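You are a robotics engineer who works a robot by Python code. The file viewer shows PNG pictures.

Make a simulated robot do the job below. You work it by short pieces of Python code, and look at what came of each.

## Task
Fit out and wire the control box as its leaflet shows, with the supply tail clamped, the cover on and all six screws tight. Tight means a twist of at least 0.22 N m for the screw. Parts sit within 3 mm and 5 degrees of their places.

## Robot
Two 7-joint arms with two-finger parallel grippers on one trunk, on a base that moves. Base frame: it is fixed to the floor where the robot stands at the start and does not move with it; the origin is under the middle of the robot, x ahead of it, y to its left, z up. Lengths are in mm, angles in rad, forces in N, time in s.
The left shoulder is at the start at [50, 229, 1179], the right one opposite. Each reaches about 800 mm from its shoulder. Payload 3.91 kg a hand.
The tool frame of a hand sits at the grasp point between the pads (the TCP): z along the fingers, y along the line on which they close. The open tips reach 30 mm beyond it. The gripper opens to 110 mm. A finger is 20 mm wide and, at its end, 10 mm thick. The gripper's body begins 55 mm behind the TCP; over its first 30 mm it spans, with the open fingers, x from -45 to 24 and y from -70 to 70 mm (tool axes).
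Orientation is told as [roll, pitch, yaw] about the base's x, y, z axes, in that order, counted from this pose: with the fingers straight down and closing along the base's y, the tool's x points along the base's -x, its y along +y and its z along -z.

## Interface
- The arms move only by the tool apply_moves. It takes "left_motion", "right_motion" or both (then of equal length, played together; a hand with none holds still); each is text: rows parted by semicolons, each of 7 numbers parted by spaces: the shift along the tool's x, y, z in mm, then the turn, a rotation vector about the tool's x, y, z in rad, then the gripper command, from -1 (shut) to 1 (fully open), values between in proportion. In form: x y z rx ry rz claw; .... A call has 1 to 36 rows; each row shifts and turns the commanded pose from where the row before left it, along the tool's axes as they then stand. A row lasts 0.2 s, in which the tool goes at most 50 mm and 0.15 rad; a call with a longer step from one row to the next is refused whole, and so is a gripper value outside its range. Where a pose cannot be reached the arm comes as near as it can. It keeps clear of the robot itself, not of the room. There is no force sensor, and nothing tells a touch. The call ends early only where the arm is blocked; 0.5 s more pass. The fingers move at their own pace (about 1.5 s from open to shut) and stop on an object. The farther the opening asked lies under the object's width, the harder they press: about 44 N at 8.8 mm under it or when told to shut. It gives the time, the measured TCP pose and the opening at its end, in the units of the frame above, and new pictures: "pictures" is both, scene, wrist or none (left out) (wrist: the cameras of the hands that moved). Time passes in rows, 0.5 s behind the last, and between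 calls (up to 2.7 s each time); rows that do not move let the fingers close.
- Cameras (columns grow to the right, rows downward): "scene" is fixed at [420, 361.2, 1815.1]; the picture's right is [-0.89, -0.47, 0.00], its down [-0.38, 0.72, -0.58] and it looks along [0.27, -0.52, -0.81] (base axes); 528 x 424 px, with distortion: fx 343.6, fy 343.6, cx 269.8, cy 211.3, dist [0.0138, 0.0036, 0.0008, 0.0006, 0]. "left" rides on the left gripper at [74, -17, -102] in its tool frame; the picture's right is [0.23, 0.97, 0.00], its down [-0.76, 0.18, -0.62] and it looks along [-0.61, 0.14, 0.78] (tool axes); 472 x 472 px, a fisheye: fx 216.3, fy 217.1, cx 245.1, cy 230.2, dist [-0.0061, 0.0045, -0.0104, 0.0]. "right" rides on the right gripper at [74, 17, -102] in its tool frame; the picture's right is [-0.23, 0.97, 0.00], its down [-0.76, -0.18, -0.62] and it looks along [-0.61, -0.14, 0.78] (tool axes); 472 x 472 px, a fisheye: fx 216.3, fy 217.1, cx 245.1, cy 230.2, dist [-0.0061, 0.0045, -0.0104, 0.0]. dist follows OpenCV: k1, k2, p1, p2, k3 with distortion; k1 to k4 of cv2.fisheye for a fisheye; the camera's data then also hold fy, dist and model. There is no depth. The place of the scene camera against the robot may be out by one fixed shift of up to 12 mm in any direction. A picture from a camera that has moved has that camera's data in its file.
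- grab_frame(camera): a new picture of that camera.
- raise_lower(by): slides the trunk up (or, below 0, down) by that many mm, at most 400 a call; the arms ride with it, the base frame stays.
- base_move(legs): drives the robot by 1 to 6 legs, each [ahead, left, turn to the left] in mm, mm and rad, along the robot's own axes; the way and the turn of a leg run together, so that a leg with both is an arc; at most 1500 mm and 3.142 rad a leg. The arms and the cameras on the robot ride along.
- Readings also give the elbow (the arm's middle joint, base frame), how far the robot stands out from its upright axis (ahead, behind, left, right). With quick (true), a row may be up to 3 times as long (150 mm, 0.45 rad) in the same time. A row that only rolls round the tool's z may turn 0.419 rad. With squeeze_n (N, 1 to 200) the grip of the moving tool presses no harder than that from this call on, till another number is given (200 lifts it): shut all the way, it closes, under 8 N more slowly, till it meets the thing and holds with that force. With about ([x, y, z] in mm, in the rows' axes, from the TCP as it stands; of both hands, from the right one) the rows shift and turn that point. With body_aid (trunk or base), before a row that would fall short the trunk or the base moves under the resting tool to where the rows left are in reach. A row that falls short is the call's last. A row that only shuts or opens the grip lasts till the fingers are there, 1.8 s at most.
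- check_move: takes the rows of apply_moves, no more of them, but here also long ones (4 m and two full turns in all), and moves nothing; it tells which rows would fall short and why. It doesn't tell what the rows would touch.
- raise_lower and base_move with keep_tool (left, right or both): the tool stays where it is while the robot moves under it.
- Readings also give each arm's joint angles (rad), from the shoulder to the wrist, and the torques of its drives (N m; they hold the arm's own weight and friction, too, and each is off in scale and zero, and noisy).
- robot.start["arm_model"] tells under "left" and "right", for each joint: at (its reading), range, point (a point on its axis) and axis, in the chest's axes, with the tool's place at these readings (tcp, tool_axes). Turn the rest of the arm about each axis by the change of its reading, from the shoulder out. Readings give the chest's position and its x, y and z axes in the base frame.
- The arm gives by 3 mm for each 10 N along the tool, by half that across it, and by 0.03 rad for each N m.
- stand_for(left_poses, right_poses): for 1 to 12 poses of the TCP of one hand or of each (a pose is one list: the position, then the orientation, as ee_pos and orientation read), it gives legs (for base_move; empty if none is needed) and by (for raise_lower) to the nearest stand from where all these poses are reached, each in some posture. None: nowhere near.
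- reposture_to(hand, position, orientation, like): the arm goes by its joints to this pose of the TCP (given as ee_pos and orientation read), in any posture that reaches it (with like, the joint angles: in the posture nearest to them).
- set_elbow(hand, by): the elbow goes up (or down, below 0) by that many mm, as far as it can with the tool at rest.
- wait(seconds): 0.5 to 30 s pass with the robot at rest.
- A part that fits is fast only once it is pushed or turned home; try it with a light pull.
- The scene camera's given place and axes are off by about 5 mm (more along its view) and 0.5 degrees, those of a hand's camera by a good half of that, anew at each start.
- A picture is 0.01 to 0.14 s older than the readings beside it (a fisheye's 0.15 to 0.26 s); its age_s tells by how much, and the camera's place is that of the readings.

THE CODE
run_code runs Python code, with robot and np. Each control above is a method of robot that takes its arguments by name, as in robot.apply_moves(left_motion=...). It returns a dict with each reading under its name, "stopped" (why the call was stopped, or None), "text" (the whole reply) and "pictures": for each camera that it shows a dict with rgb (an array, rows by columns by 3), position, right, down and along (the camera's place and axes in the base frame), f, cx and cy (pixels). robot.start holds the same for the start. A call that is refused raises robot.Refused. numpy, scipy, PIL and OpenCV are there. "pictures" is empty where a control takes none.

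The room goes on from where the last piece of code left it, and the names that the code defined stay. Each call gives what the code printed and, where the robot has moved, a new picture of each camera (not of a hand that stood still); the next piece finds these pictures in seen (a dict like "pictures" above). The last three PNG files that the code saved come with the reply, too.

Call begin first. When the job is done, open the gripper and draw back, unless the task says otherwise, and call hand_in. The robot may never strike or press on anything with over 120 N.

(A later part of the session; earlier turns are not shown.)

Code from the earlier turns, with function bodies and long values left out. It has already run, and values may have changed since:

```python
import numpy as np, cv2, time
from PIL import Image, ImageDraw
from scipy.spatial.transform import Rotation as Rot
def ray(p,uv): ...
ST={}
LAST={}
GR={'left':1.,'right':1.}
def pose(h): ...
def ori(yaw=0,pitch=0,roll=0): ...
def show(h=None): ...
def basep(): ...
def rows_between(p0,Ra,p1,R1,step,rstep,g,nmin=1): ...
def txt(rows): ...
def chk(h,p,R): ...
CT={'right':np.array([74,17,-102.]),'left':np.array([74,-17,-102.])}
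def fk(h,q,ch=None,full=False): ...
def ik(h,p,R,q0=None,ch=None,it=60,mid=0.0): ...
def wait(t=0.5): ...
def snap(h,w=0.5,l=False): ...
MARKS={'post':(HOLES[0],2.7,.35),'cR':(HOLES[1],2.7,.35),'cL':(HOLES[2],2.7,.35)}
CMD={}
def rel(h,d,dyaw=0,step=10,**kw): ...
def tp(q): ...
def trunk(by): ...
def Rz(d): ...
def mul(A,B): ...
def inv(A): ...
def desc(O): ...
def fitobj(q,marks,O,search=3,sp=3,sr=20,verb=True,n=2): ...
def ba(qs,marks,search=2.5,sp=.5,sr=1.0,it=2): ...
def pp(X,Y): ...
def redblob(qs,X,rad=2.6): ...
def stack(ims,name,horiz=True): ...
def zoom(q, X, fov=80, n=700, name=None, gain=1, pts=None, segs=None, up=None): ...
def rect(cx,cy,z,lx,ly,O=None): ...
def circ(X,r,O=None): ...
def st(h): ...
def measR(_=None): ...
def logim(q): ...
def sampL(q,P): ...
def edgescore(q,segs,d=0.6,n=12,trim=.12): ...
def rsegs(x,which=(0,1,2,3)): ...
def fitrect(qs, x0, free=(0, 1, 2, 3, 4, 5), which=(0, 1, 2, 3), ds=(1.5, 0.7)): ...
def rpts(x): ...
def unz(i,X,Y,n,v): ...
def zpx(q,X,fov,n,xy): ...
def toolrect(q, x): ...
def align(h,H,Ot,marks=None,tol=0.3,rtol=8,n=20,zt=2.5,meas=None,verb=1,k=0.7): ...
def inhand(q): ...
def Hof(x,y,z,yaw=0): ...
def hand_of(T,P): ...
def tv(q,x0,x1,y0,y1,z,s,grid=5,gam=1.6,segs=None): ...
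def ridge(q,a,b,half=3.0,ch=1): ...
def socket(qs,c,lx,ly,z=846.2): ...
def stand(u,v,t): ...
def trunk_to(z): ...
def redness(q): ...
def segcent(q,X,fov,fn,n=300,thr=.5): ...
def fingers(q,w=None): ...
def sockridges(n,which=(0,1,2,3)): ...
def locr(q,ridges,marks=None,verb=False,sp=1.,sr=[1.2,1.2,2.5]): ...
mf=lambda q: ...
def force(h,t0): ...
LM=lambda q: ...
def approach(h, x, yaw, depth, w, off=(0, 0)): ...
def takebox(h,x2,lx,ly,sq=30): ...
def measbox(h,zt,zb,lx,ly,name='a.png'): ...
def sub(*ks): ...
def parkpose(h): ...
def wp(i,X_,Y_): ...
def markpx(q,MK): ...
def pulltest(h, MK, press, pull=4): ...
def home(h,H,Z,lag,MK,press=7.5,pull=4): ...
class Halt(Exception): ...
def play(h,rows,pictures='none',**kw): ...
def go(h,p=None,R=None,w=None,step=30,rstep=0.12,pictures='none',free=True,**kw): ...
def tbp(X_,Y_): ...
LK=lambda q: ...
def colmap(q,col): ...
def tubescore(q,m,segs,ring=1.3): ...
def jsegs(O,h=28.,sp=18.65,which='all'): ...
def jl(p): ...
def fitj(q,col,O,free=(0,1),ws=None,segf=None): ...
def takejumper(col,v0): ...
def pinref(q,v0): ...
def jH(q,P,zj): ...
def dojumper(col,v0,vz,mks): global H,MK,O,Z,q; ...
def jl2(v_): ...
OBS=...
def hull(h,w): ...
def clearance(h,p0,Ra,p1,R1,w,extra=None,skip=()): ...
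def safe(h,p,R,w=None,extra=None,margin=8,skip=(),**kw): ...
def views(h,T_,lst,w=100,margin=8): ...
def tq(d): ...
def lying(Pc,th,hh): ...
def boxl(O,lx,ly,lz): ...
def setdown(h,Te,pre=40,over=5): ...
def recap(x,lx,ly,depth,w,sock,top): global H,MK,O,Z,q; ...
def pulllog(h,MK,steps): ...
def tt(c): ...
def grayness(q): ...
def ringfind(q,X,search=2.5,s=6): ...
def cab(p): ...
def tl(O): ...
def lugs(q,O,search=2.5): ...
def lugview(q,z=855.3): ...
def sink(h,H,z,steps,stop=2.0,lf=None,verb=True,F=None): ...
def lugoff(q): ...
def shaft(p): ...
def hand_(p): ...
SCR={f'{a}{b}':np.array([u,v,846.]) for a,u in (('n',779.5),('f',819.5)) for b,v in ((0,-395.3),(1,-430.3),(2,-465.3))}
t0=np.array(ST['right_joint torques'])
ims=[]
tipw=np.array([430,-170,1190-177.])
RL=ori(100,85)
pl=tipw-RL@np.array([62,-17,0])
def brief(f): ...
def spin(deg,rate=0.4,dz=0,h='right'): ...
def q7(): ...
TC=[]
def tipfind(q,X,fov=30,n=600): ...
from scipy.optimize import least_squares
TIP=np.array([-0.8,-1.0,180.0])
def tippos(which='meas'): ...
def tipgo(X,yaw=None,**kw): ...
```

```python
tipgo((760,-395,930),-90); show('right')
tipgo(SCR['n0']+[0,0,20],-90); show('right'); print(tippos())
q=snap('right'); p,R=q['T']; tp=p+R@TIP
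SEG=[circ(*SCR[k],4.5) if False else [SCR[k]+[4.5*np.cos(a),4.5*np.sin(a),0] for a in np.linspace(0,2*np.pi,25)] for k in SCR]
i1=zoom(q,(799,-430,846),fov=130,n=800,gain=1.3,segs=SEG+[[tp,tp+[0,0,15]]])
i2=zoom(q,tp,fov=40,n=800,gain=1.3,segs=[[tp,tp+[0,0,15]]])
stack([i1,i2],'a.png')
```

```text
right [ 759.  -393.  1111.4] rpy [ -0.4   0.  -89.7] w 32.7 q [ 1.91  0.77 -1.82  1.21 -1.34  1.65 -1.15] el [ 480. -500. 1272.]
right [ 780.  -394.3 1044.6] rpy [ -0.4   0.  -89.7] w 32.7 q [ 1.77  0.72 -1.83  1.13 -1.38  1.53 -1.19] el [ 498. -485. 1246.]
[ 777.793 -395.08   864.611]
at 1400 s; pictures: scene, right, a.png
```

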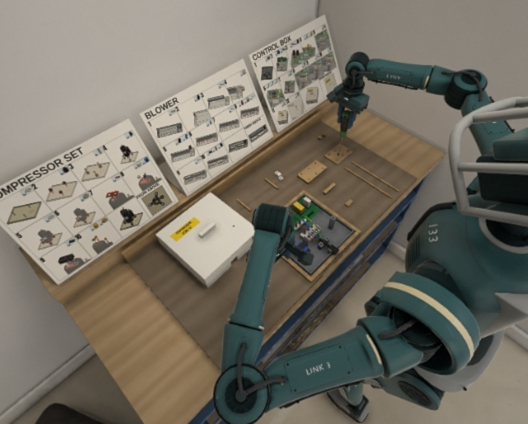

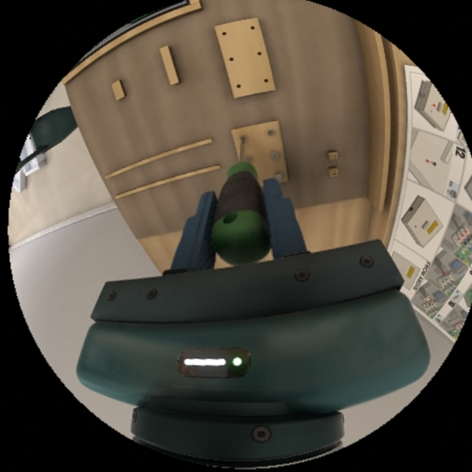

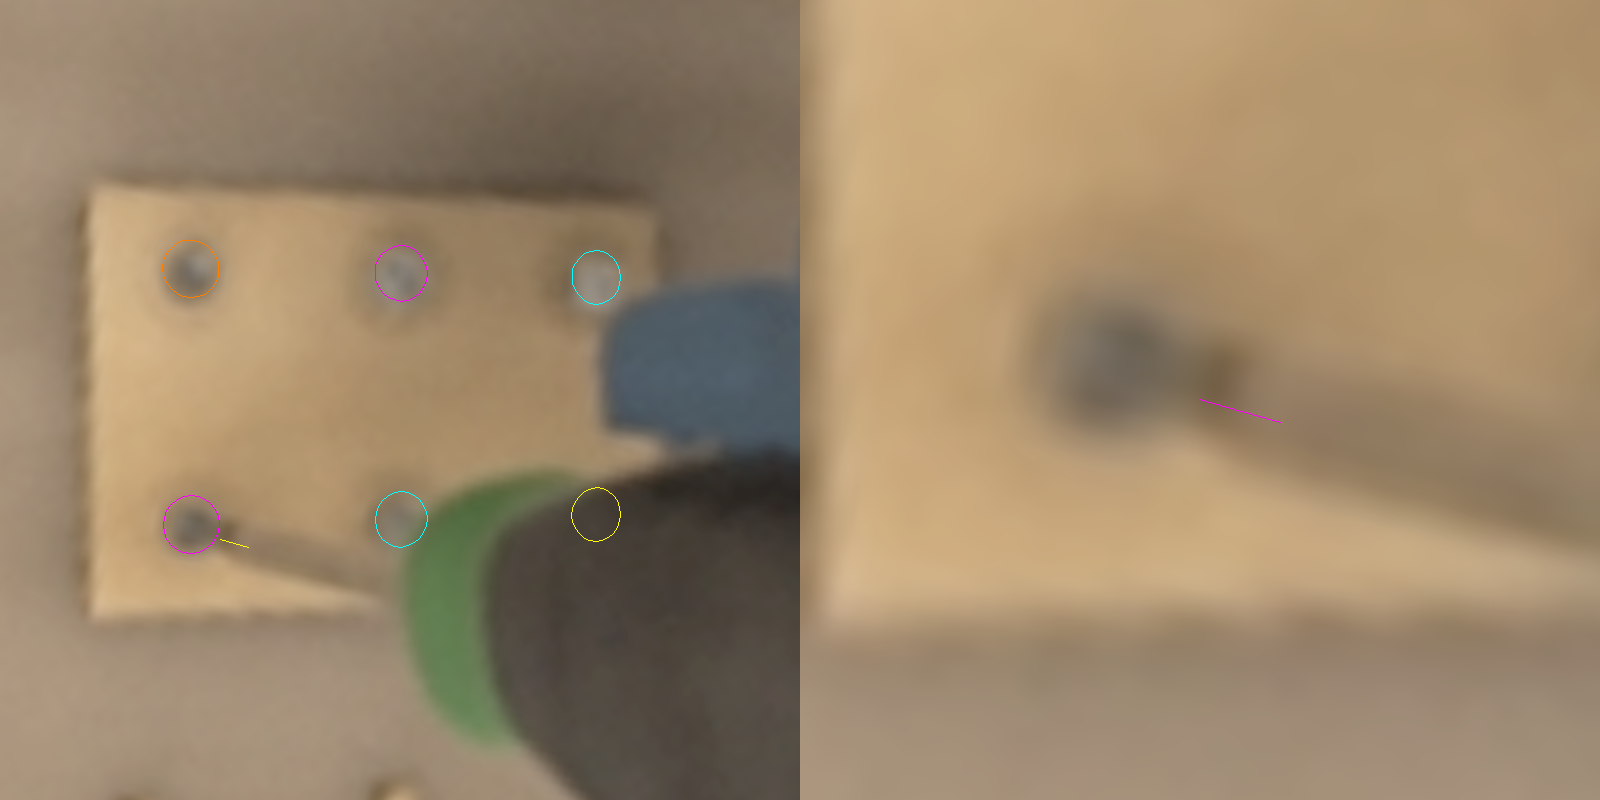

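```python
def watchpose(X,yaw,horiz=112,up=50,pitch=-85,roll=0):
    R=ori(yaw,pitch,roll); d=Rz(yaw)@np.array([1,0,0.])
    cam=np.array(X,float)-d*horiz+[0,0,up]
    return cam-R@CT['left'],R
print(CT)
pw,Rw=watchpose(SCR['n0'],-46)
print(pw,Rw[:,2])
print(chk('left',(620,40,1030),ori(-30,-45)))
print(ik('left',pw,Rw))
```

```text
{'right': array([  74.,   17., -102.]), 'left': array([  74.,  -17., -102.])}
[ 788.993 -380.658  960.829] [ 0.692 -0.717 -0.087]
every row is in reach
(array([ 0.744, -0.381, -0.553,  0.561, -2.842, -0.045, -2.982]), 185.19955003649127)
at 1400 s; pictures: scene
```

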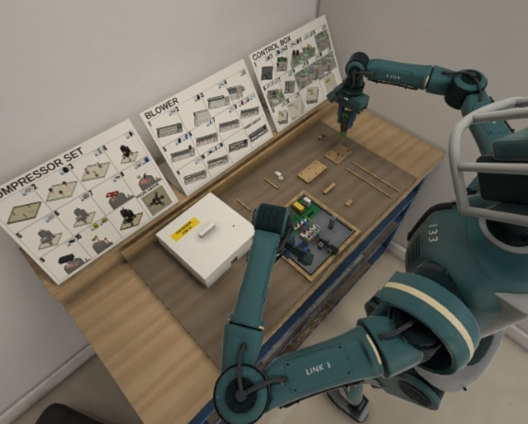

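```python
def chkpath(h,way):
    p0,Ra=CMD[h]; rows=[]
    for p,R in way:
        rows+=list(rows_between(p0,Ra,np.array(p,float),R,150,0.6,GR[h],4)); p0,Ra=np.array(p,float),R
    return robot.check_move(**{h+'_motion':txt(rows)})['text'][:260]
for yaw,roll in ((-46,0),(-30,0),(-60,0),(-46,25),(-46,-25)):
    pw,Rw=watchpose(SCR['n0'],yaw,roll=0)
    Rw=Rw@Rot.from_euler('z',roll,degrees=True).as_matrix()
    print(yaw,roll,chkpath('left',[((620,40,1030),ori(-20,-45)),(pw-Rw[:,2]*150+[0,0,30],Rw),(pw,Rw)]))
for X,yaws in ((MARKS['sN'][0],(-60,-45,-30,-75)),):
  for yaw in yaws:
    pw,Rw=watchpose(X+[0,0,8],yaw)
    print('TB',yaw,chkpath('left',[((560,100,1030),ori(-20,-45)),(pw-Rw[:,2]*50+[0,0,30],Rw),(pw,Rw)]))
```

```text
-46 0 left hand would fall short: row 6, 7, 8, 9, 10, 11, 12 (row 6: joint 5 at its end (1 is at the shoulder); short by 44.0 mm and 0.122 rad; the last pose is in reach with the trunk moved by -100.0 mm; with body_aid the robot looks for a place from which the rows
-30 0 left hand would fall short: row 8, 9, 10, 11, 12 (row 8: joint 2, 5 at its end (1 is at the shoulder); short by 55.0 mm and 0.122 rad; no clear posture reaches the last pose from here; it does with the base 0.0 mm ahead and -100.0 to the left; with body_aid th
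-60 0 left hand would fall short: row 12 (row 12: joint 2 at its end (1 is at the shoulder); short by 26.0 mm and 0.0 rad; the last pose is in reach with the trunk moved by -100.0 mm; with body_aid the robot looks for a place from which the rows are in reach)
-46 25 left hand would fall short: row 6, 7, 8, 9, 10, 11, 12 (row 6: joint 5 at its end (1 is at the shoulder); short by 50.0 mm and 0.157 rad; the last pose is in reach with the trunk moved by -100.0 mm; with body_aid the robot looks for a place from which the rows
-46 -25 left hand would fall short: row 6, 7, 8, 9, 10, 11, 12 (row 6: joint 5 at its end (1 is at the shoulder); short by 27.0 mm and 0.07 rad; the last pose is in reach with the trunk moved by -100.0 mm; with body_aid the robot looks for a place from which the rows 
TB -60 left hand would fall short: row 3, 4, 5, 6, 7, 8 (row 3: joint 4 at its end (1 is at the shoulder); short by 13.0 mm and 0.105 rad; another posture of the arm reaches the last pose; with body_aid the robot looks for a place from which the rows are in reach)
TB -45 left hand would fall short: row 3, 4, 5, 6, 7, 8, 9, 10, 11 (row 3: joint 4 at its end (1 is at the shoulder); short by 13.0 mm and 0.105 rad; another posture of the arm reaches the last pose; with body_aid the robot looks for a place from which the rows are i
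TB -30 left hand would fall short: row 3, 4, 5, 6, 7, 8, 9, 10, 11, 12 (row 3: joint 4 at its end (1 is at the shoulder); short by 13.0 mm and 0.105 rad; another posture of the arm reaches the last pose; with body_aid the robot looks for a place from which the rows a
TB -75 left hand would fall short: row 3, 4, 5, 6 (row 3: joint 4 at its end (1 is at the shoulder); short by 13.0 mm and 0.105 rad; another posture of the arm reaches the last pose; with body_aid the robot looks for a place from which the rows are in reach)
at 1400 s; pictures: scene
```

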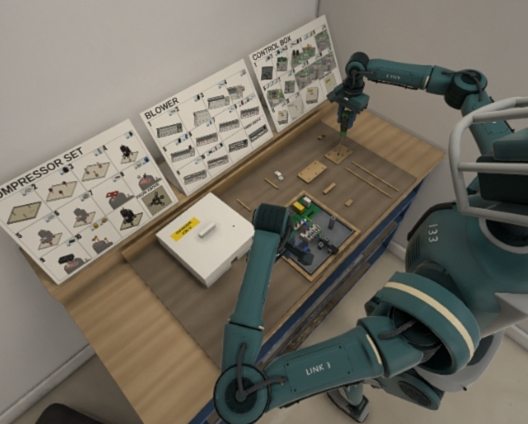

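```python
def watch2(X,head,pitch=65,lowz=864,ang=25):
    # head: direction the fingers point (deg); camera on top
    R=ori(head+180,pitch); d=Rz(head)@np.array([1,0,0.])
    low=(R@(np.array([-10,0,30.])-CT['left']))[2]
    cz=lowz-low; el=np.radians(90-pitch+ang)
    cam=np.array(X,float)-d*(cz-X[2])/np.tan(el); cam[2]=cz
    return cam-R@CT['left'],R
for head in (-46,-60):
    pw,Rw=watch2(SCR['n0'],head); print(pw.round(1))
    print(head,chkpath('left',[((560,150,1060),ori(70,0)),((560,50,1030),ori(125,30)),(pw-Rw[:,2]*120+[0,0,30],Rw),(pw,Rw)]))
```

```text
[ 722.4 -360.6  885.7]
-46 left hand would fall short: row 12, 13, 14, 15, 16 (row 12: joint 5 at its end (1 is at the shoulder); short by 55.0 mm and 0.105 rad; another posture of the arm reaches the last pose; with body_aid the robot looks for a place from which the rows are in reach)
[ 732.5 -347.8  885.7]
-60 every row is in reach
at 1400 s; pictures: scene
```

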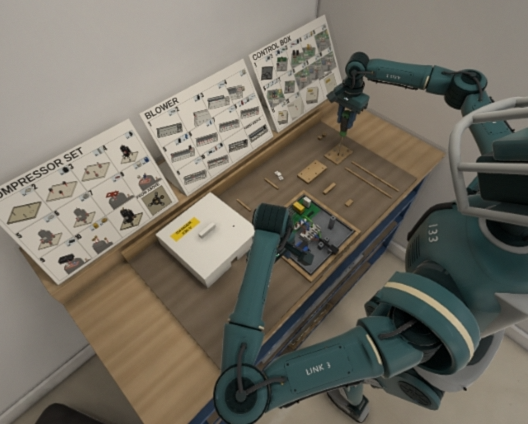

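```python
OBS.pop('driver',None)
pw,Rw=watch2(SCR['n0'],-60,lowz=868)
safe('left',(560,150,1060),ori(70,0))
safe('left',(560,50,1030),ori(120,30)); show('left')
safe('left',pw-Rw[:,2]*120+[0,0,30],Rw); show('left')
safe('left',pw,Rw); show('left')
ql=snap('left'); tp=tippos()
stack([Image.fromarray(ql['rgb']).resize((708,708),Image.LANCZOS),zoom(ql,SCR['n0']+[0,0,8],fov=50,n=708,gain=1.3,up=(0,0,1),segs=SEG+[[tp,tp+[0,0,15]]])],'a.png')
```

```text
left [ 562.    52.6 1032.2] rpy [  0.1  30.1 120. ] w 100.4 q [ 1.25  1.03 -1.24  2.38 -1.78  1.22  0.28] el [ 422.  415. 1152.]
left [ 677.  -250.7  972. ] rpy [ -0.1  65.  120.1] w 100.4 q [ 0.95  0.14 -1.33  1.6  -2.65  0.64  0.5 ] el [ 504.  183. 1022.]
left [ 726.3 -345.2  892.5] rpy [  0.1  65.  120.2] w 100.4 q [ 1.   -0.26 -1.5   0.84 -2.45  0.24  0.35] el [ 500.   63. 1045.]
at 1411 s; pictures: scene, left, a.png
```

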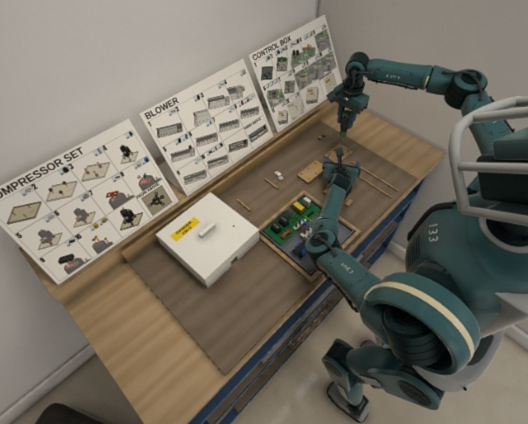

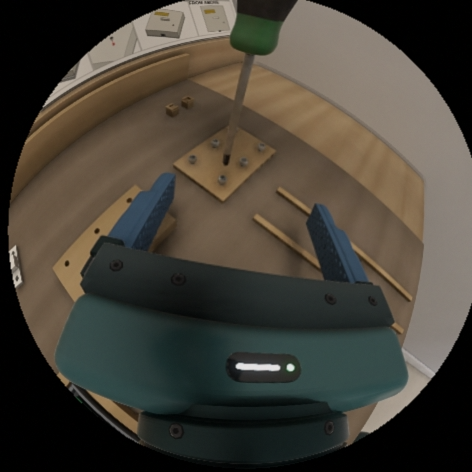

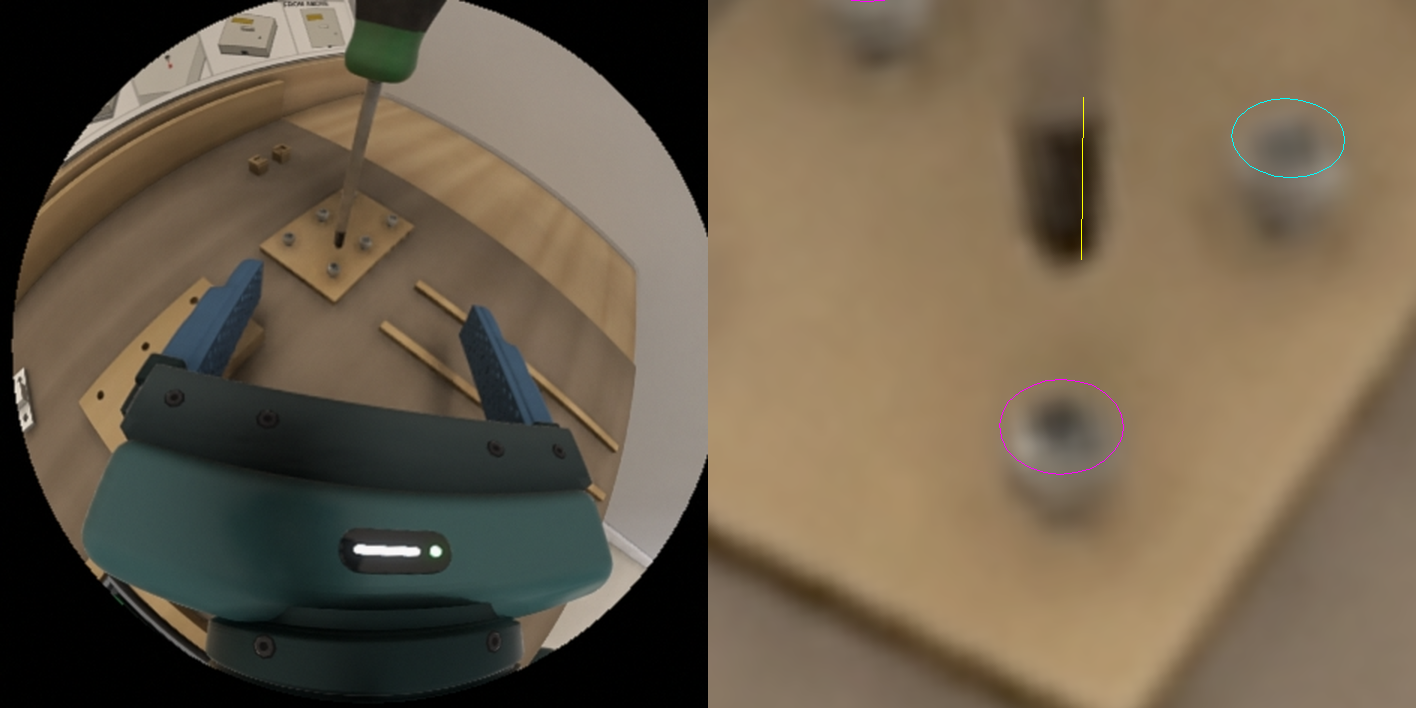

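```python
def ring(X,r): return [np.array(X,float)+[r*np.cos(a),r*np.sin(a),0] for a in np.linspace(0,2*np.pi,25)]
def both(X,name='a.png',fov=36,n=600,r=4.5,ret=False,gain=1.3):
    ql=snap('left'); qr=snap('right',0); p,R=qr['T']; tp=p+R@TIP; X=np.array(X,float)
    sg=[ring(X,r),[tp,tp+[0,0,15]],[X,X+[0,0,25]]]
    ims=[zoom(ql,X+[0,0,4],fov=fov,n=n,gain=gain,up=(0,0,1),segs=sg),zoom(qr,X+[0,0,4],fov=fov*1.3,n=n,gain=gain,up=(0,0,1),segs=sg)]
    if name: stack(ims,name)
    LAST['ql'],LAST['qr']=ql,qr
    print('tip',tp.round(2),'rel',(tp-X).round(2))
    return ims
tipgo(SCR['n0']+[0,0,12],-150); show('right')
tipgo(SCR['n0']+[0,0,4],-150,free=False,step=4); show('right')
both(SCR['n0']);
```

```text
right [ 780.1 -397.3 1037.7] rpy [   0.1    0.1 -150.3] w 32.6 q [ 1.78  0.73 -1.88  1.14 -1.36  1.49 -0.14] el [ 492. -492. 1248.]
right [ 780.7 -396.1 1029.5] rpy [   0.1    0.1 -150.2] w 32.6 q [ 1.77  0.73 -1.88  1.14 -1.36  1.48 -0.14] el [ 497. -492. 1242.]
tip [ 780.07 -395.55  850.2 ] rel [ 0.57 -0.25  4.2 ]
at 1414 s; pictures: scene, right, a.png
```

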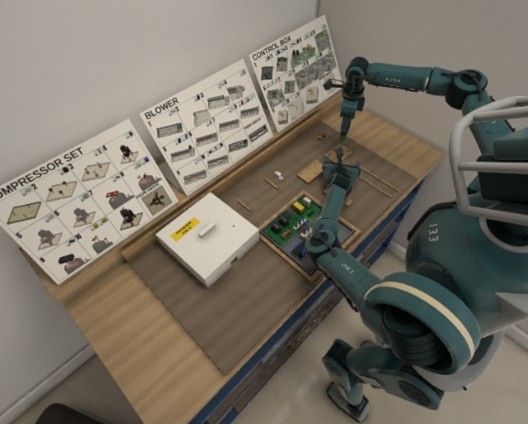

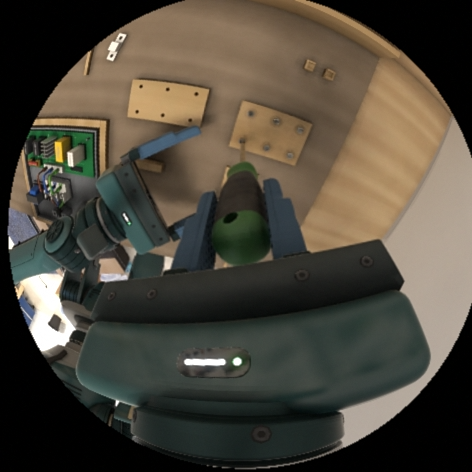

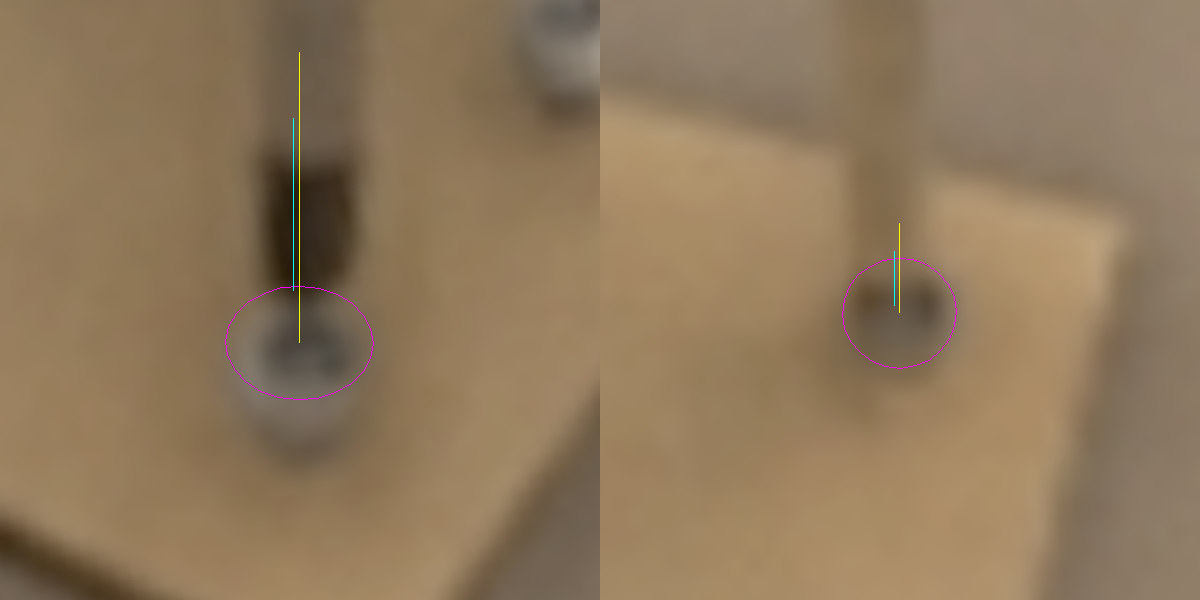

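```python
def tq(h='right',n=1):
    a=[np.array(ST[h+'_joint torques'])]
    for i in range(n-1): wait(0.5); a.append(np.array(ST[h+'_joint torques']))
    return np.mean(a,0)
rel('right',(0,1.0,-1),free=False)
t0=tq(n=3)
ims=[]
for k in range(5):
    rel('right',(0,0,-1.5),free=False)
    f=force('right',t0); print(k,tippos('cmd').round(1),tippos().round(1),f.round(1))
    ql=snap('left'); ims.append(zoom(ql,SCR['n0']+[0,0,4],fov=30,n=400,gain=1.3,up=(0,0,1)).crop((60,0,340,400)))
    if f[2]>6: break
stack(ims,'a.png')
```

```text
Traceback (most recent call last):
  File "code145", line 5, in <module>
    rel('right',(0,1.0,-1),free=False)
    ~~~^^^^^^^^^^^^^^^^^^^^^^^^^^^^^^^
TypeError: go() got multiple values for keyword argument 'free'
at 1414 s; pictures: none, as the robot has not moved
```

```python
rel('right',(0,1.0,-1))
t0=tq(n=3)
ims=[]
for k in range(5):
    rel('right',(0,0,-1.5))
    f=force('right',t0); print(k,tippos('cmd').round(1),tippos().round(1),f.round(1))
    ql=snap('left'); ims.append(zoom(ql,SCR['n0']+[0,0,4],fov=30,n=400,gain=1.3,up=(0,0,1)).crop((60,0,340,400)))
    if f[2]>6: break
stack(ims,'a.png')
```

```text
0 [ 779.5 -394.3  847.5] [ 778.8 -392.3  847. ] [-0.3  0.1  0.6]
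1 [ 779.5 -394.3  846. ] [ 779.1 -393.1  845. ] [-0.3 -0.2  0.6]
2 [ 779.5 -394.3  844.5] [ 779.1 -392.9  845. ] [-0.9 -0.2  2.8]
3 [ 779.5 -394.3  843. ] [ 779.1 -393.1  844.9] [-0.9 -0.5  5.4]
4 [ 779.5 -394.3  841.5] [ 778.7 -393.8  844.4] [-1.2 -0.9  6.1]
at 1421 s; pictures: scene, right, a.png
```

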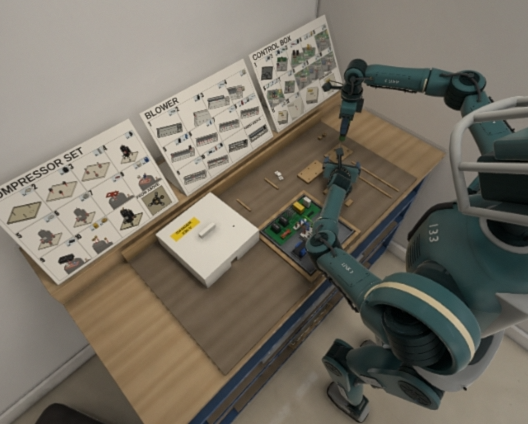

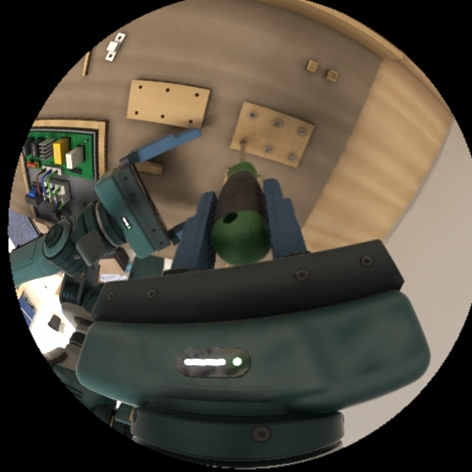

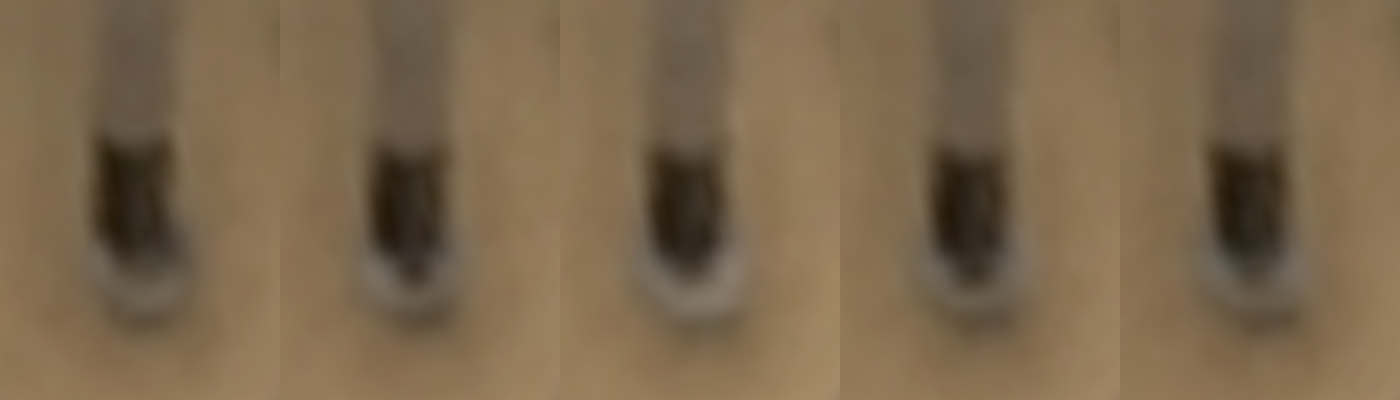

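```python
def twistrows(deg,dz=0,rate=0.149):
    a=np.radians(deg); n=max(1,int(np.ceil(abs(a)/rate))); Rs=Rot.from_rotvec([0,0,a/n]).as_matrix()
    sh=TIP-Rs@TIP+[0,0,dz/n]
    return [[*sh,0,0,a/n,GR['right']]]*n
def twist(deg,dz=0,rate=0.149): return play('right',twistrows(deg,dz,rate))
ims=[]
for k in range(6):
    twist(15,rate=0.07)
    f=force('right',t0); print(k,tippos('cmd').round(1),tippos().round(1),f.round(1),ST['right_joint torques'][6])
    ql=snap('left'); ims.append(zoom(ql,SCR['n0']+[0,0,4],fov=30,n=400,gain=1.3,up=(0,0,1)).crop((70,0,330,400)))
stack(ims,'a.png'); print(t0)
```

```text
0 [ 779.5 -394.3  841.5] [ 779.1 -394.1  843.7] [-0.1 -0.5  6.4] -0.02
1 [ 779.5 -394.3  841.5] [ 779.4 -394.3  843.6] [ 0.1 -0.7  6. ] -0.05
2 [ 779.5 -394.3  841.5] [ 779.2 -394.4  843.9] [-0.8  0.2  4.5] 0.06
3 [ 779.5 -394.3  841.5] [ 779.3 -395.3  842.7] [ 0.1 -0.8  6.1] 0.07
4 [ 779.5 -394.3  841.5] [ 778.  -395.3  843.4] [0.1 0.7 6.3] 0.05
5 [ 779.5 -394.3  841.5] [ 778.6 -395.4  843.4] [ 0.6 -0.9  6.5] 0.08
[14.103 -1.517  5.447 -0.923 -0.043  0.013  0.02 ]
at 1431 s; pictures: scene, right, a.png
```

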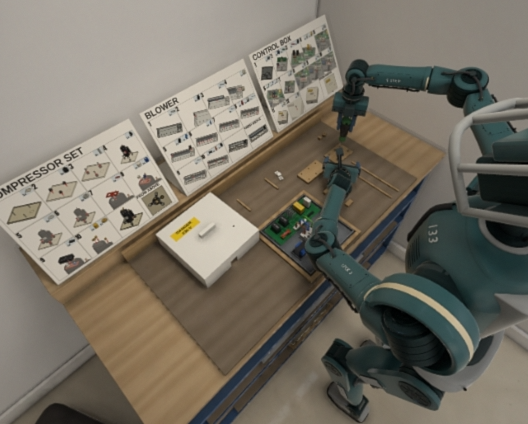

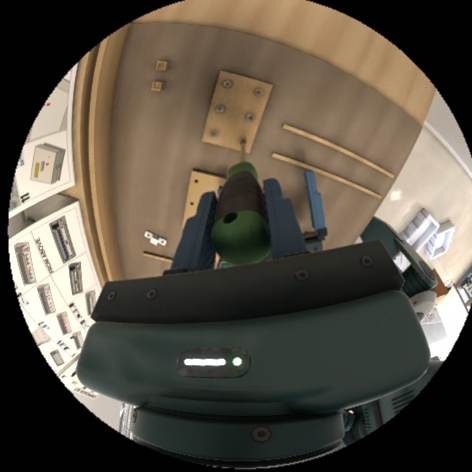

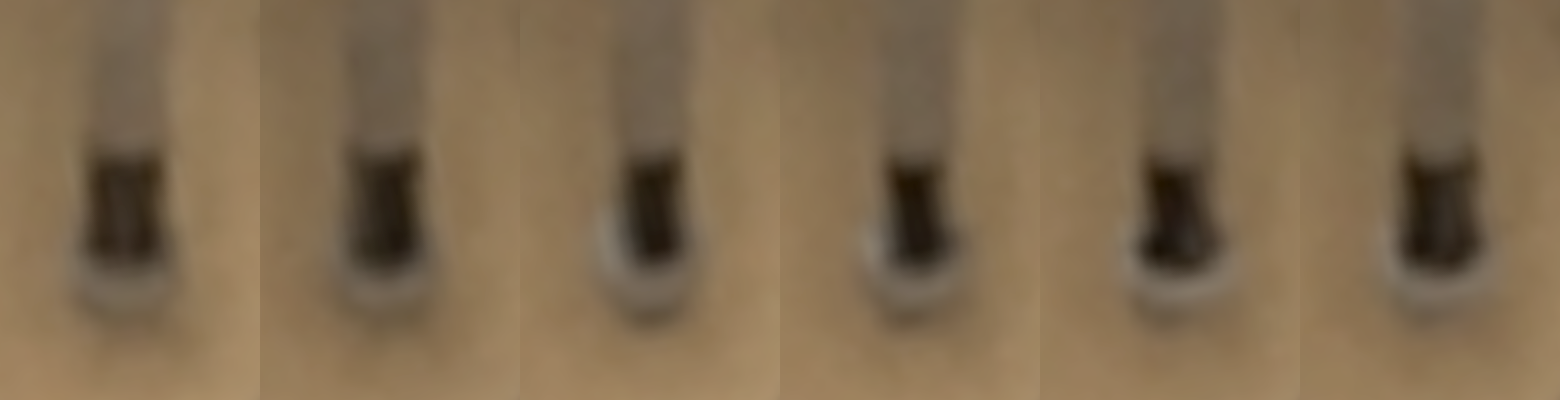

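```python
ims=[]
for dz in (3,2.5,2.5,4,6):
    trunk(dz)
    f=force('right',t0); print(tippos('cmd').round(1),tippos().round(1),f.round(1))
    ql=snap('left'); ims.append(zoom(ql,SCR['n0']+[0,0,6],fov=36,n=480,gain=1.3,up=(0,0,1)).crop((90,0,390,480)))
stack(ims,'a.png')
```

```text
[ 779.5 -394.3  844.5] [ 778.6 -395.4  843.4] [ 1.8 -0.7  0.8]
[ 779.5 -394.3  847. ] [ 779.1 -393.5  846.5] [ 0.   0.4 -0.6]
[ 779.5 -394.3  849.5] [ 778.1 -393.9  849.5] [ 0.   0.4 -0.3]
[ 779.5 -394.3  853.5] [ 777.8 -394.2  852.2] [ 0.4  0.5 -0.9]
[ 779.5 -394.3  859.5] [ 778.2 -394.   857.5] [0.1 0.2 0.3]
at 1438 s; pictures: scene, right, left, a.png
```

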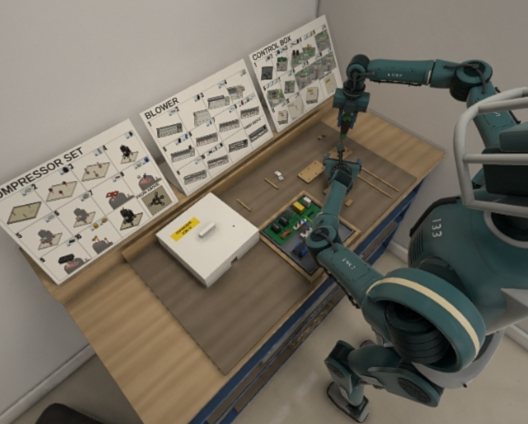

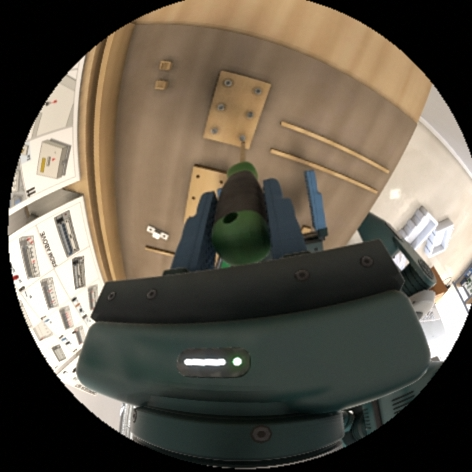

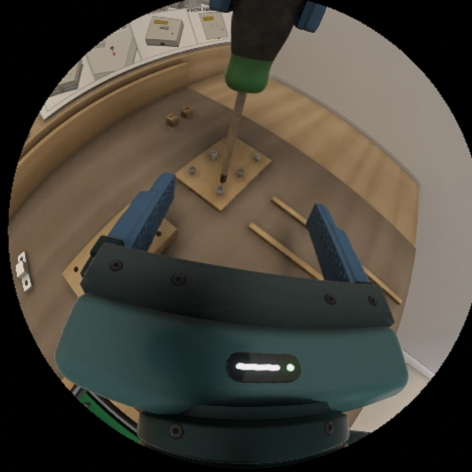

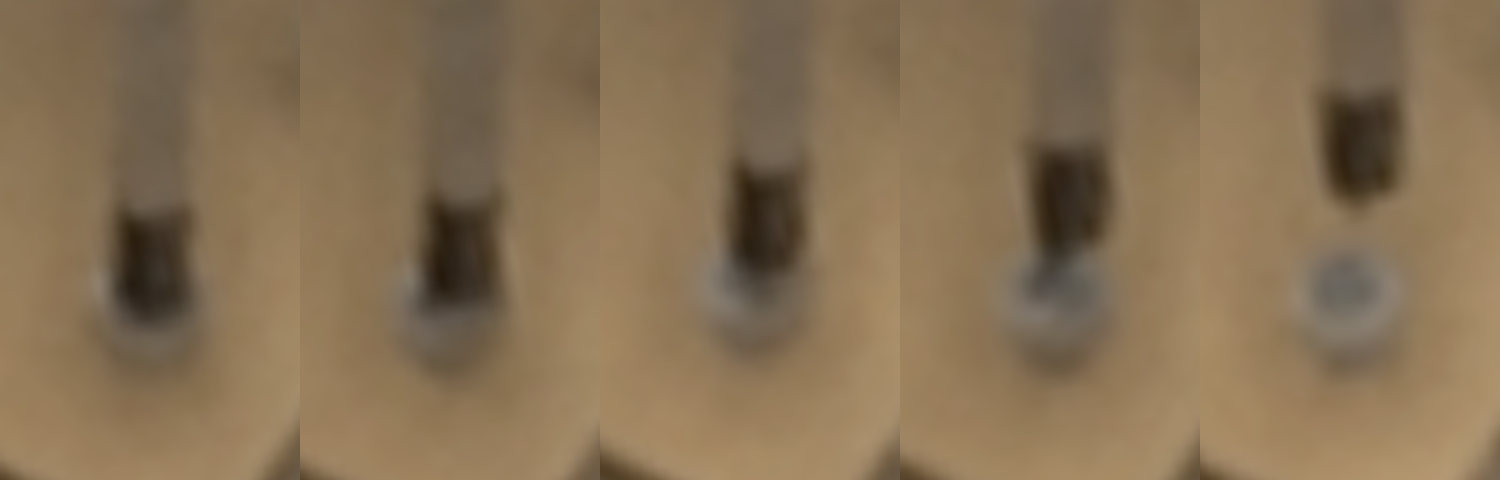

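```python
X=SCR['n1']
twist(-140)
tipgo(X+[0,0,12],-100); 
tipgo(X+[0,0,3],-100,free=False,step=4); show('right')
both(X);
```

```text
right [ 779.2 -429.3 1028.6] rpy [   0.1    0.1 -100. ] w 32.7 q [ 1.72  0.77 -1.84  1.1  -1.4   1.46 -1.09] el [ 488. -504. 1246.]
tip [ 778.24 -430.43  848.96] rel [-1.26 -0.13  2.96]
at 1444 s; pictures: scene, right, a.png
```

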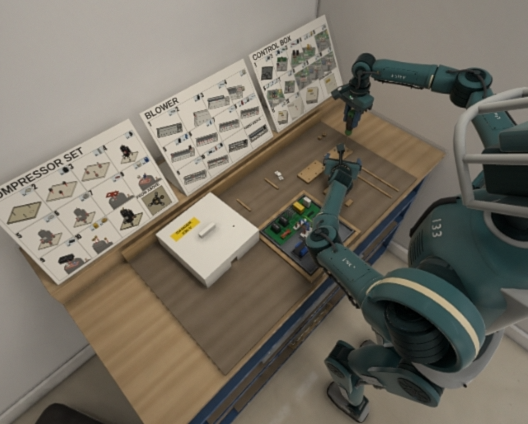

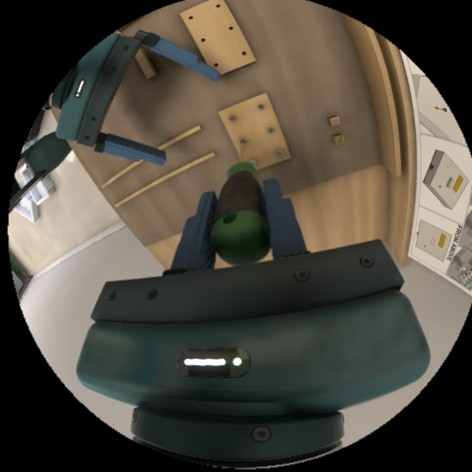

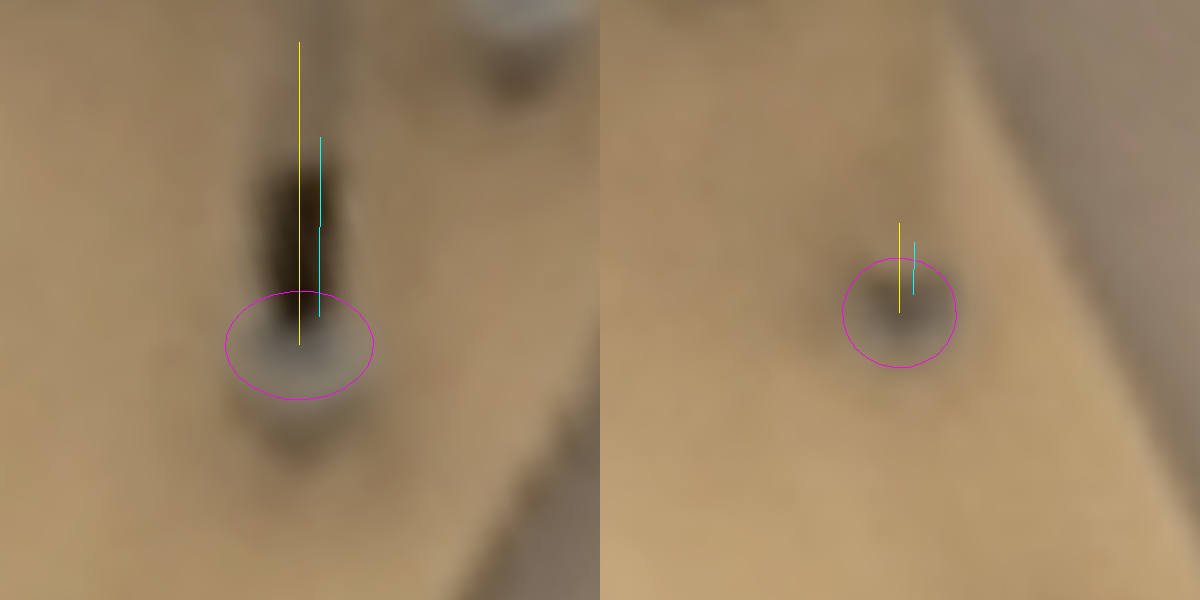

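```python
t0=tq(n=3); ims=[]
def lz(X,fov=30,n=400,w=230,dz=4):
    ql=snap('left'); return zoom(ql,np.array(X)+[0,0,dz],fov=fov,n=n,gain=1.3,up=(0,0,1)).crop(((n-w)//2,0,(n+w)//2,n))
for k in range(6):
    trunk(-2)
    f=force('right',t0); print(k,tippos('cmd').round(1),tippos().round(1),f.round(1))
    if k%2: ims.append(lz(X))
    if f[2]>11: break
twist(12,rate=0.07); twist(-24,rate=0.07); twist(12,rate=0.07)
f=force('right',t0); print(tippos('cmd').round(1),tippos().round(1),f.round(1)); ims.append(lz(X))
for dz in (5,4,6):
    trunk(dz); f=force('right',t0); print(tippos('cmd').round(1),tippos().round(1),f.round(1)); ims.append(lz(X))
stack(ims,'a.png')
```

```text
0 [ 779.5 -430.3  847. ] [ 777.8 -430.7  847.5] [-0.4 -0.2  0.6]
1 [ 779.5 -430.3  845. ] [ 778.8 -431.   845.2] [-0.4 -0.1  0.6]
2 [ 779.5 -430.3  843. ] [ 778.7 -431.2  843.7] [-0.9 -0.2  2.9]
3 [ 779.5 -430.3  841. ] [ 778.6 -431.   843.7] [-1.1 -0.2  4.8]
4 [ 779.5 -430.3  839. ] [ 778.9 -430.9  843.7] [-0.7 -0.6  7.2]
5 [ 779.5 -430.3  837. ] [ 778.6 -429.   842.4] [-1.8 -1.2 11.5]
[ 779.5 -430.3  837. ] [ 779.4 -429.8  843.3] [-1.2 -0.9 11.4]
[ 779.5 -430.3  842. ] [ 778.8 -430.5  843.8] [-0.   0.3  4. ]
[ 779.5 -430.3  846. ] [ 778.3 -430.8  844.7] [ 0.3 -0.1 -0.9]
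[ 779.5 -430.3  852. ] [ 779.1 -430.3  850.4] [ 0.5 -0.  -1. ]
at 1459 s; pictures: scene, left, a.png
```

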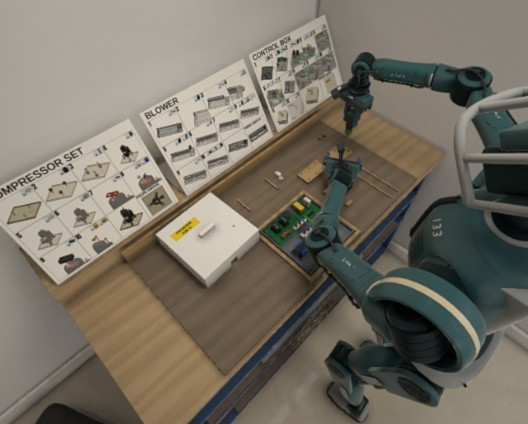

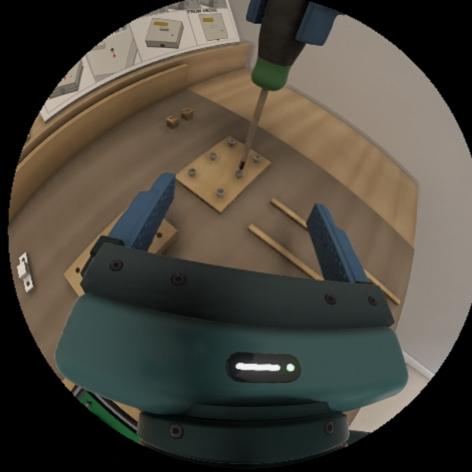

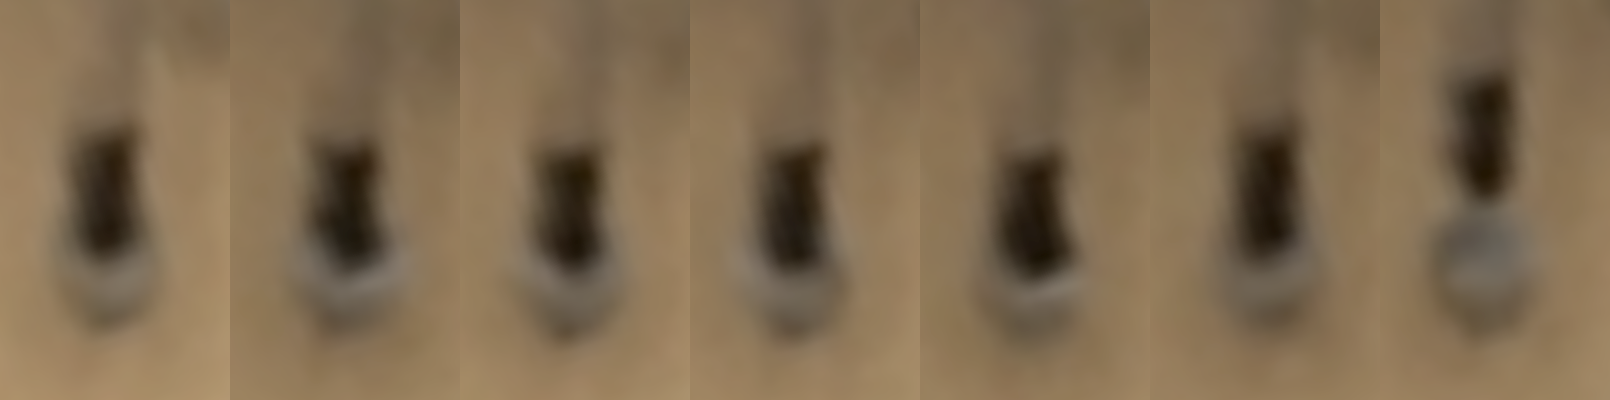

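```python
tipgo((760,-440,940),-100)
p,R=CMD['left']
safe('left',p-R[:,2]*120+[0,0,30],R)
safe('left',(560,50,1050),ori(120,30))
safe('left',(560,150,1070),ori(50,0)); show('left')
am=robot.start['arm_model']['left']
print(am.keys() if isinstance(am,dict) else am)
print(am)
brief(fk); brief(stand); brief(basep)
```

```text
left [ 558.8  151.9 1070.9] rpy [ 0.  -0.2 49.9] w 100.4 q [ 1.45  1.03 -1.3   2.21 -1.52  1.75 -1.1 ] el [ 426.  414. 1206.]
dict_keys(['at', 'range', 'point', 'axis', 'slides', 'tcp', 'tool_axes'])
{'at': [2.00748, 0.22846, -1.52175, 1.75231, -1.12434, 1.63328, -1.59279], 'range': [[-1.15192, 2.96706], [-0.40143, 2.56563], [-2.56563, 2.56563], [0.03491, 2.51327], [-2.86234, 2.86234], [-2.00713, 2.00713], [-3.00197, 3.00197]], 'point': [[50.0, 164.6, 0.0], [50.0, 229.0, 0.0], [132.1, 250.1, 38.3], [327.3, 279.8, 130.5], [347.4, 184.9, 145.2], [351.9, -18.6, 158.1], [351.9, -18.7, 103.1]], 'axis': [[0.0, -1.0, 0.0], [-0.4229, 0.0, 0.9062], [-0.8826, -0.2265, -0.4119], [0.4325, -0.0477, -0.9004], [-0.0219, 0.9977, -0.0634], [0.9998, 0.0219, -0.0005], [0.0005, 0.0009, 1.0]], 'slides': [False, False, False, False, False, False, False], 'tcp': [351.8, -18.8, -31.9], 'tool_axes': [[-1.0, 0.0, 0.0005], [0.0, 1.0, -0.0009], [-0.0005, -0.0009, -1.0]]}
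fk : AMP h <binary_su> <unpack_se> =>pts, ax; =>at, tcp; =>TA, rg; ch <pop_jump_ to L1> ch <jump_forw to L2> chest + NULL <call> <unpack_se> =>t, R; t copy + NULL|self <call> =>t; <build_lis> =>Ps; <build_lis> =>As; range + NULL 7 <call> <get_iter> <for_iter to L4> =>i; Ps append + NULL|self R, pts i <binary_su> <binary_op @> t <binary_op +> <call> <pop_top> As append + NULL|self R, ax i <binary_su> <binary_op @> <call> <pop_top> rod + NULL ax, i <binary_su> q, i <binary_su> at, i <binary_su> <binary_op -> <call> =>Ri; t, R pts, i <binary_su> Ri, pts i <binary_su> <binary_op @> <binary_op -> <binary_op @> <binary_op +> =>t, R; Ri <binary_op @> =>R; <jump_back to L3> <end_for> <pop_top> full <to_bool> <pop_jump_ to L5> R, tcp <binary_op @> t <binary_op +> R, TA <binary_op @> np array + NULL|self Ps <call> np array + NULL|self As <call> <build_tup> <return_va> R, tcp <binary_op @> t <binary_op +> R, TA <binary_op @> <build_tup> <return_va>

stand : drive + NULL u, v t <call> =>r; CMD <get_iter> <for_iter to L2> =>h; sync + NULL h <call> <pop_top> <jump_back to L1> <end_for> <pop_top> r <return_va>

basep : ST 'robot x, y, heading' <binary_su> <unpack_se> =>x, y; =>t; Rb np array + NULL|self x, y 0 <build_lis> <call> <binary_op @> =>b; np array + NULL|self b 0 <binary_su> b 1 <binary_su> t YAW <binary_op -> <build_lis> <call> <return_va>
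at 1467 s; pictures: scene, right, left
```

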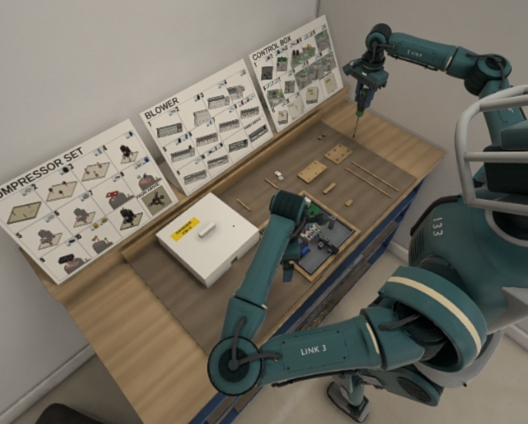

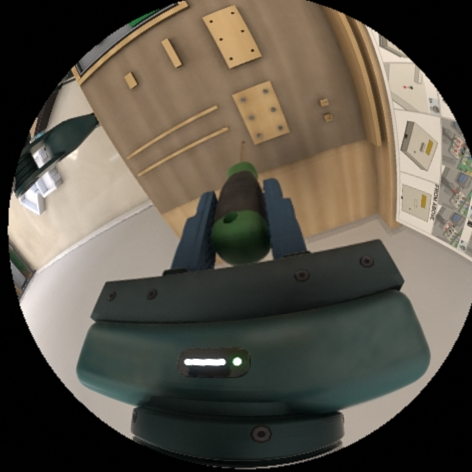

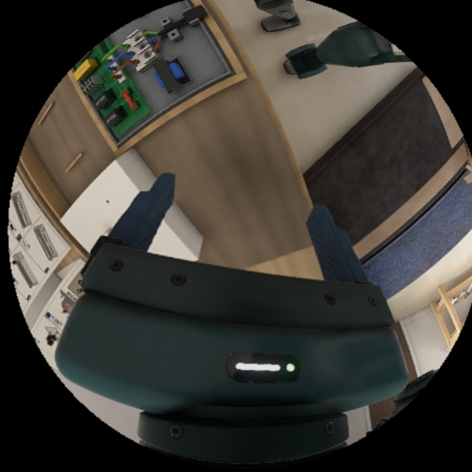

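```python
def parkR():
    b=basep(); R=Rz(np.degrees(b[2]))
    return np.array([b[0],b[1],0])+R@np.array([340,-190,ST['chest position'][2]-60]),R@ori(-100)
go('right',(640,-350,1150),ori(-100))
go('right',*parkR()); show('right')
go('left',*parkpose('left')); show('left')
print(ST['stands out'])
stand(205,-150,-0.5); show('right'); show('left')
stand(205,-185,-0.85); show('right'); show('left')
```

```text
right [ 539.4 -260.4 1161.8] rpy [  0.1   0.4 -99.7] w 32.6 q [ 2.13  0.95 -1.72  2.19 -1.13  1.63 -0.16] el [ 425. -539. 1324.]
left [ 576.1  182.5 1093.5] rpy [-0.2  0.1  0. ] w 100.4 q [ 1.46  1.08 -1.23  2.13 -1.48  1.8  -2.1 ] el [ 414.  423. 1213.]
[421.0, 295.0, 561.0, 531.0]
base [ 209.742 -145.278   -0.508] [422.0, 295.0, 561.0, 530.0]
right [ 408.2 -480.3 1161. ] rpy [   0.2    0.3 -129.2] w 32.6 q [ 2.13  0.94 -1.72  2.19 -1.13  1.63 -0.16] el [ 171. -665. 1326.]
left [ 659.4 -113.1 1094. ] rpy [ -0.1  -0.1 -29.4] w 100.4 q [ 1.46  1.08 -1.23  2.13 -1.48  1.8  -2.1 ] el [ 633.  179. 1210.]
base [ 201.041 -186.346   -0.854] [422.0, 295.0, 560.0, 530.0]
right [ 280.4 -568.1 1161.1] rpy [   0.1    0.3 -148.8] w 32.6 q [ 2.13  0.94 -1.72  2.19 -1.13  1.63 -0.16] el [  -4. -663. 1325.]
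left [ 641.6 -306.4 1093.8] rpy [ -0.2  -0.1 -48.8] w 100.4 q [ 1.46  1.08 -1.23  2.13 -1.48  1.8  -2.1 ] el [ 716.  -24. 1211.]
at 1477 s; pictures: scene, right, left
```

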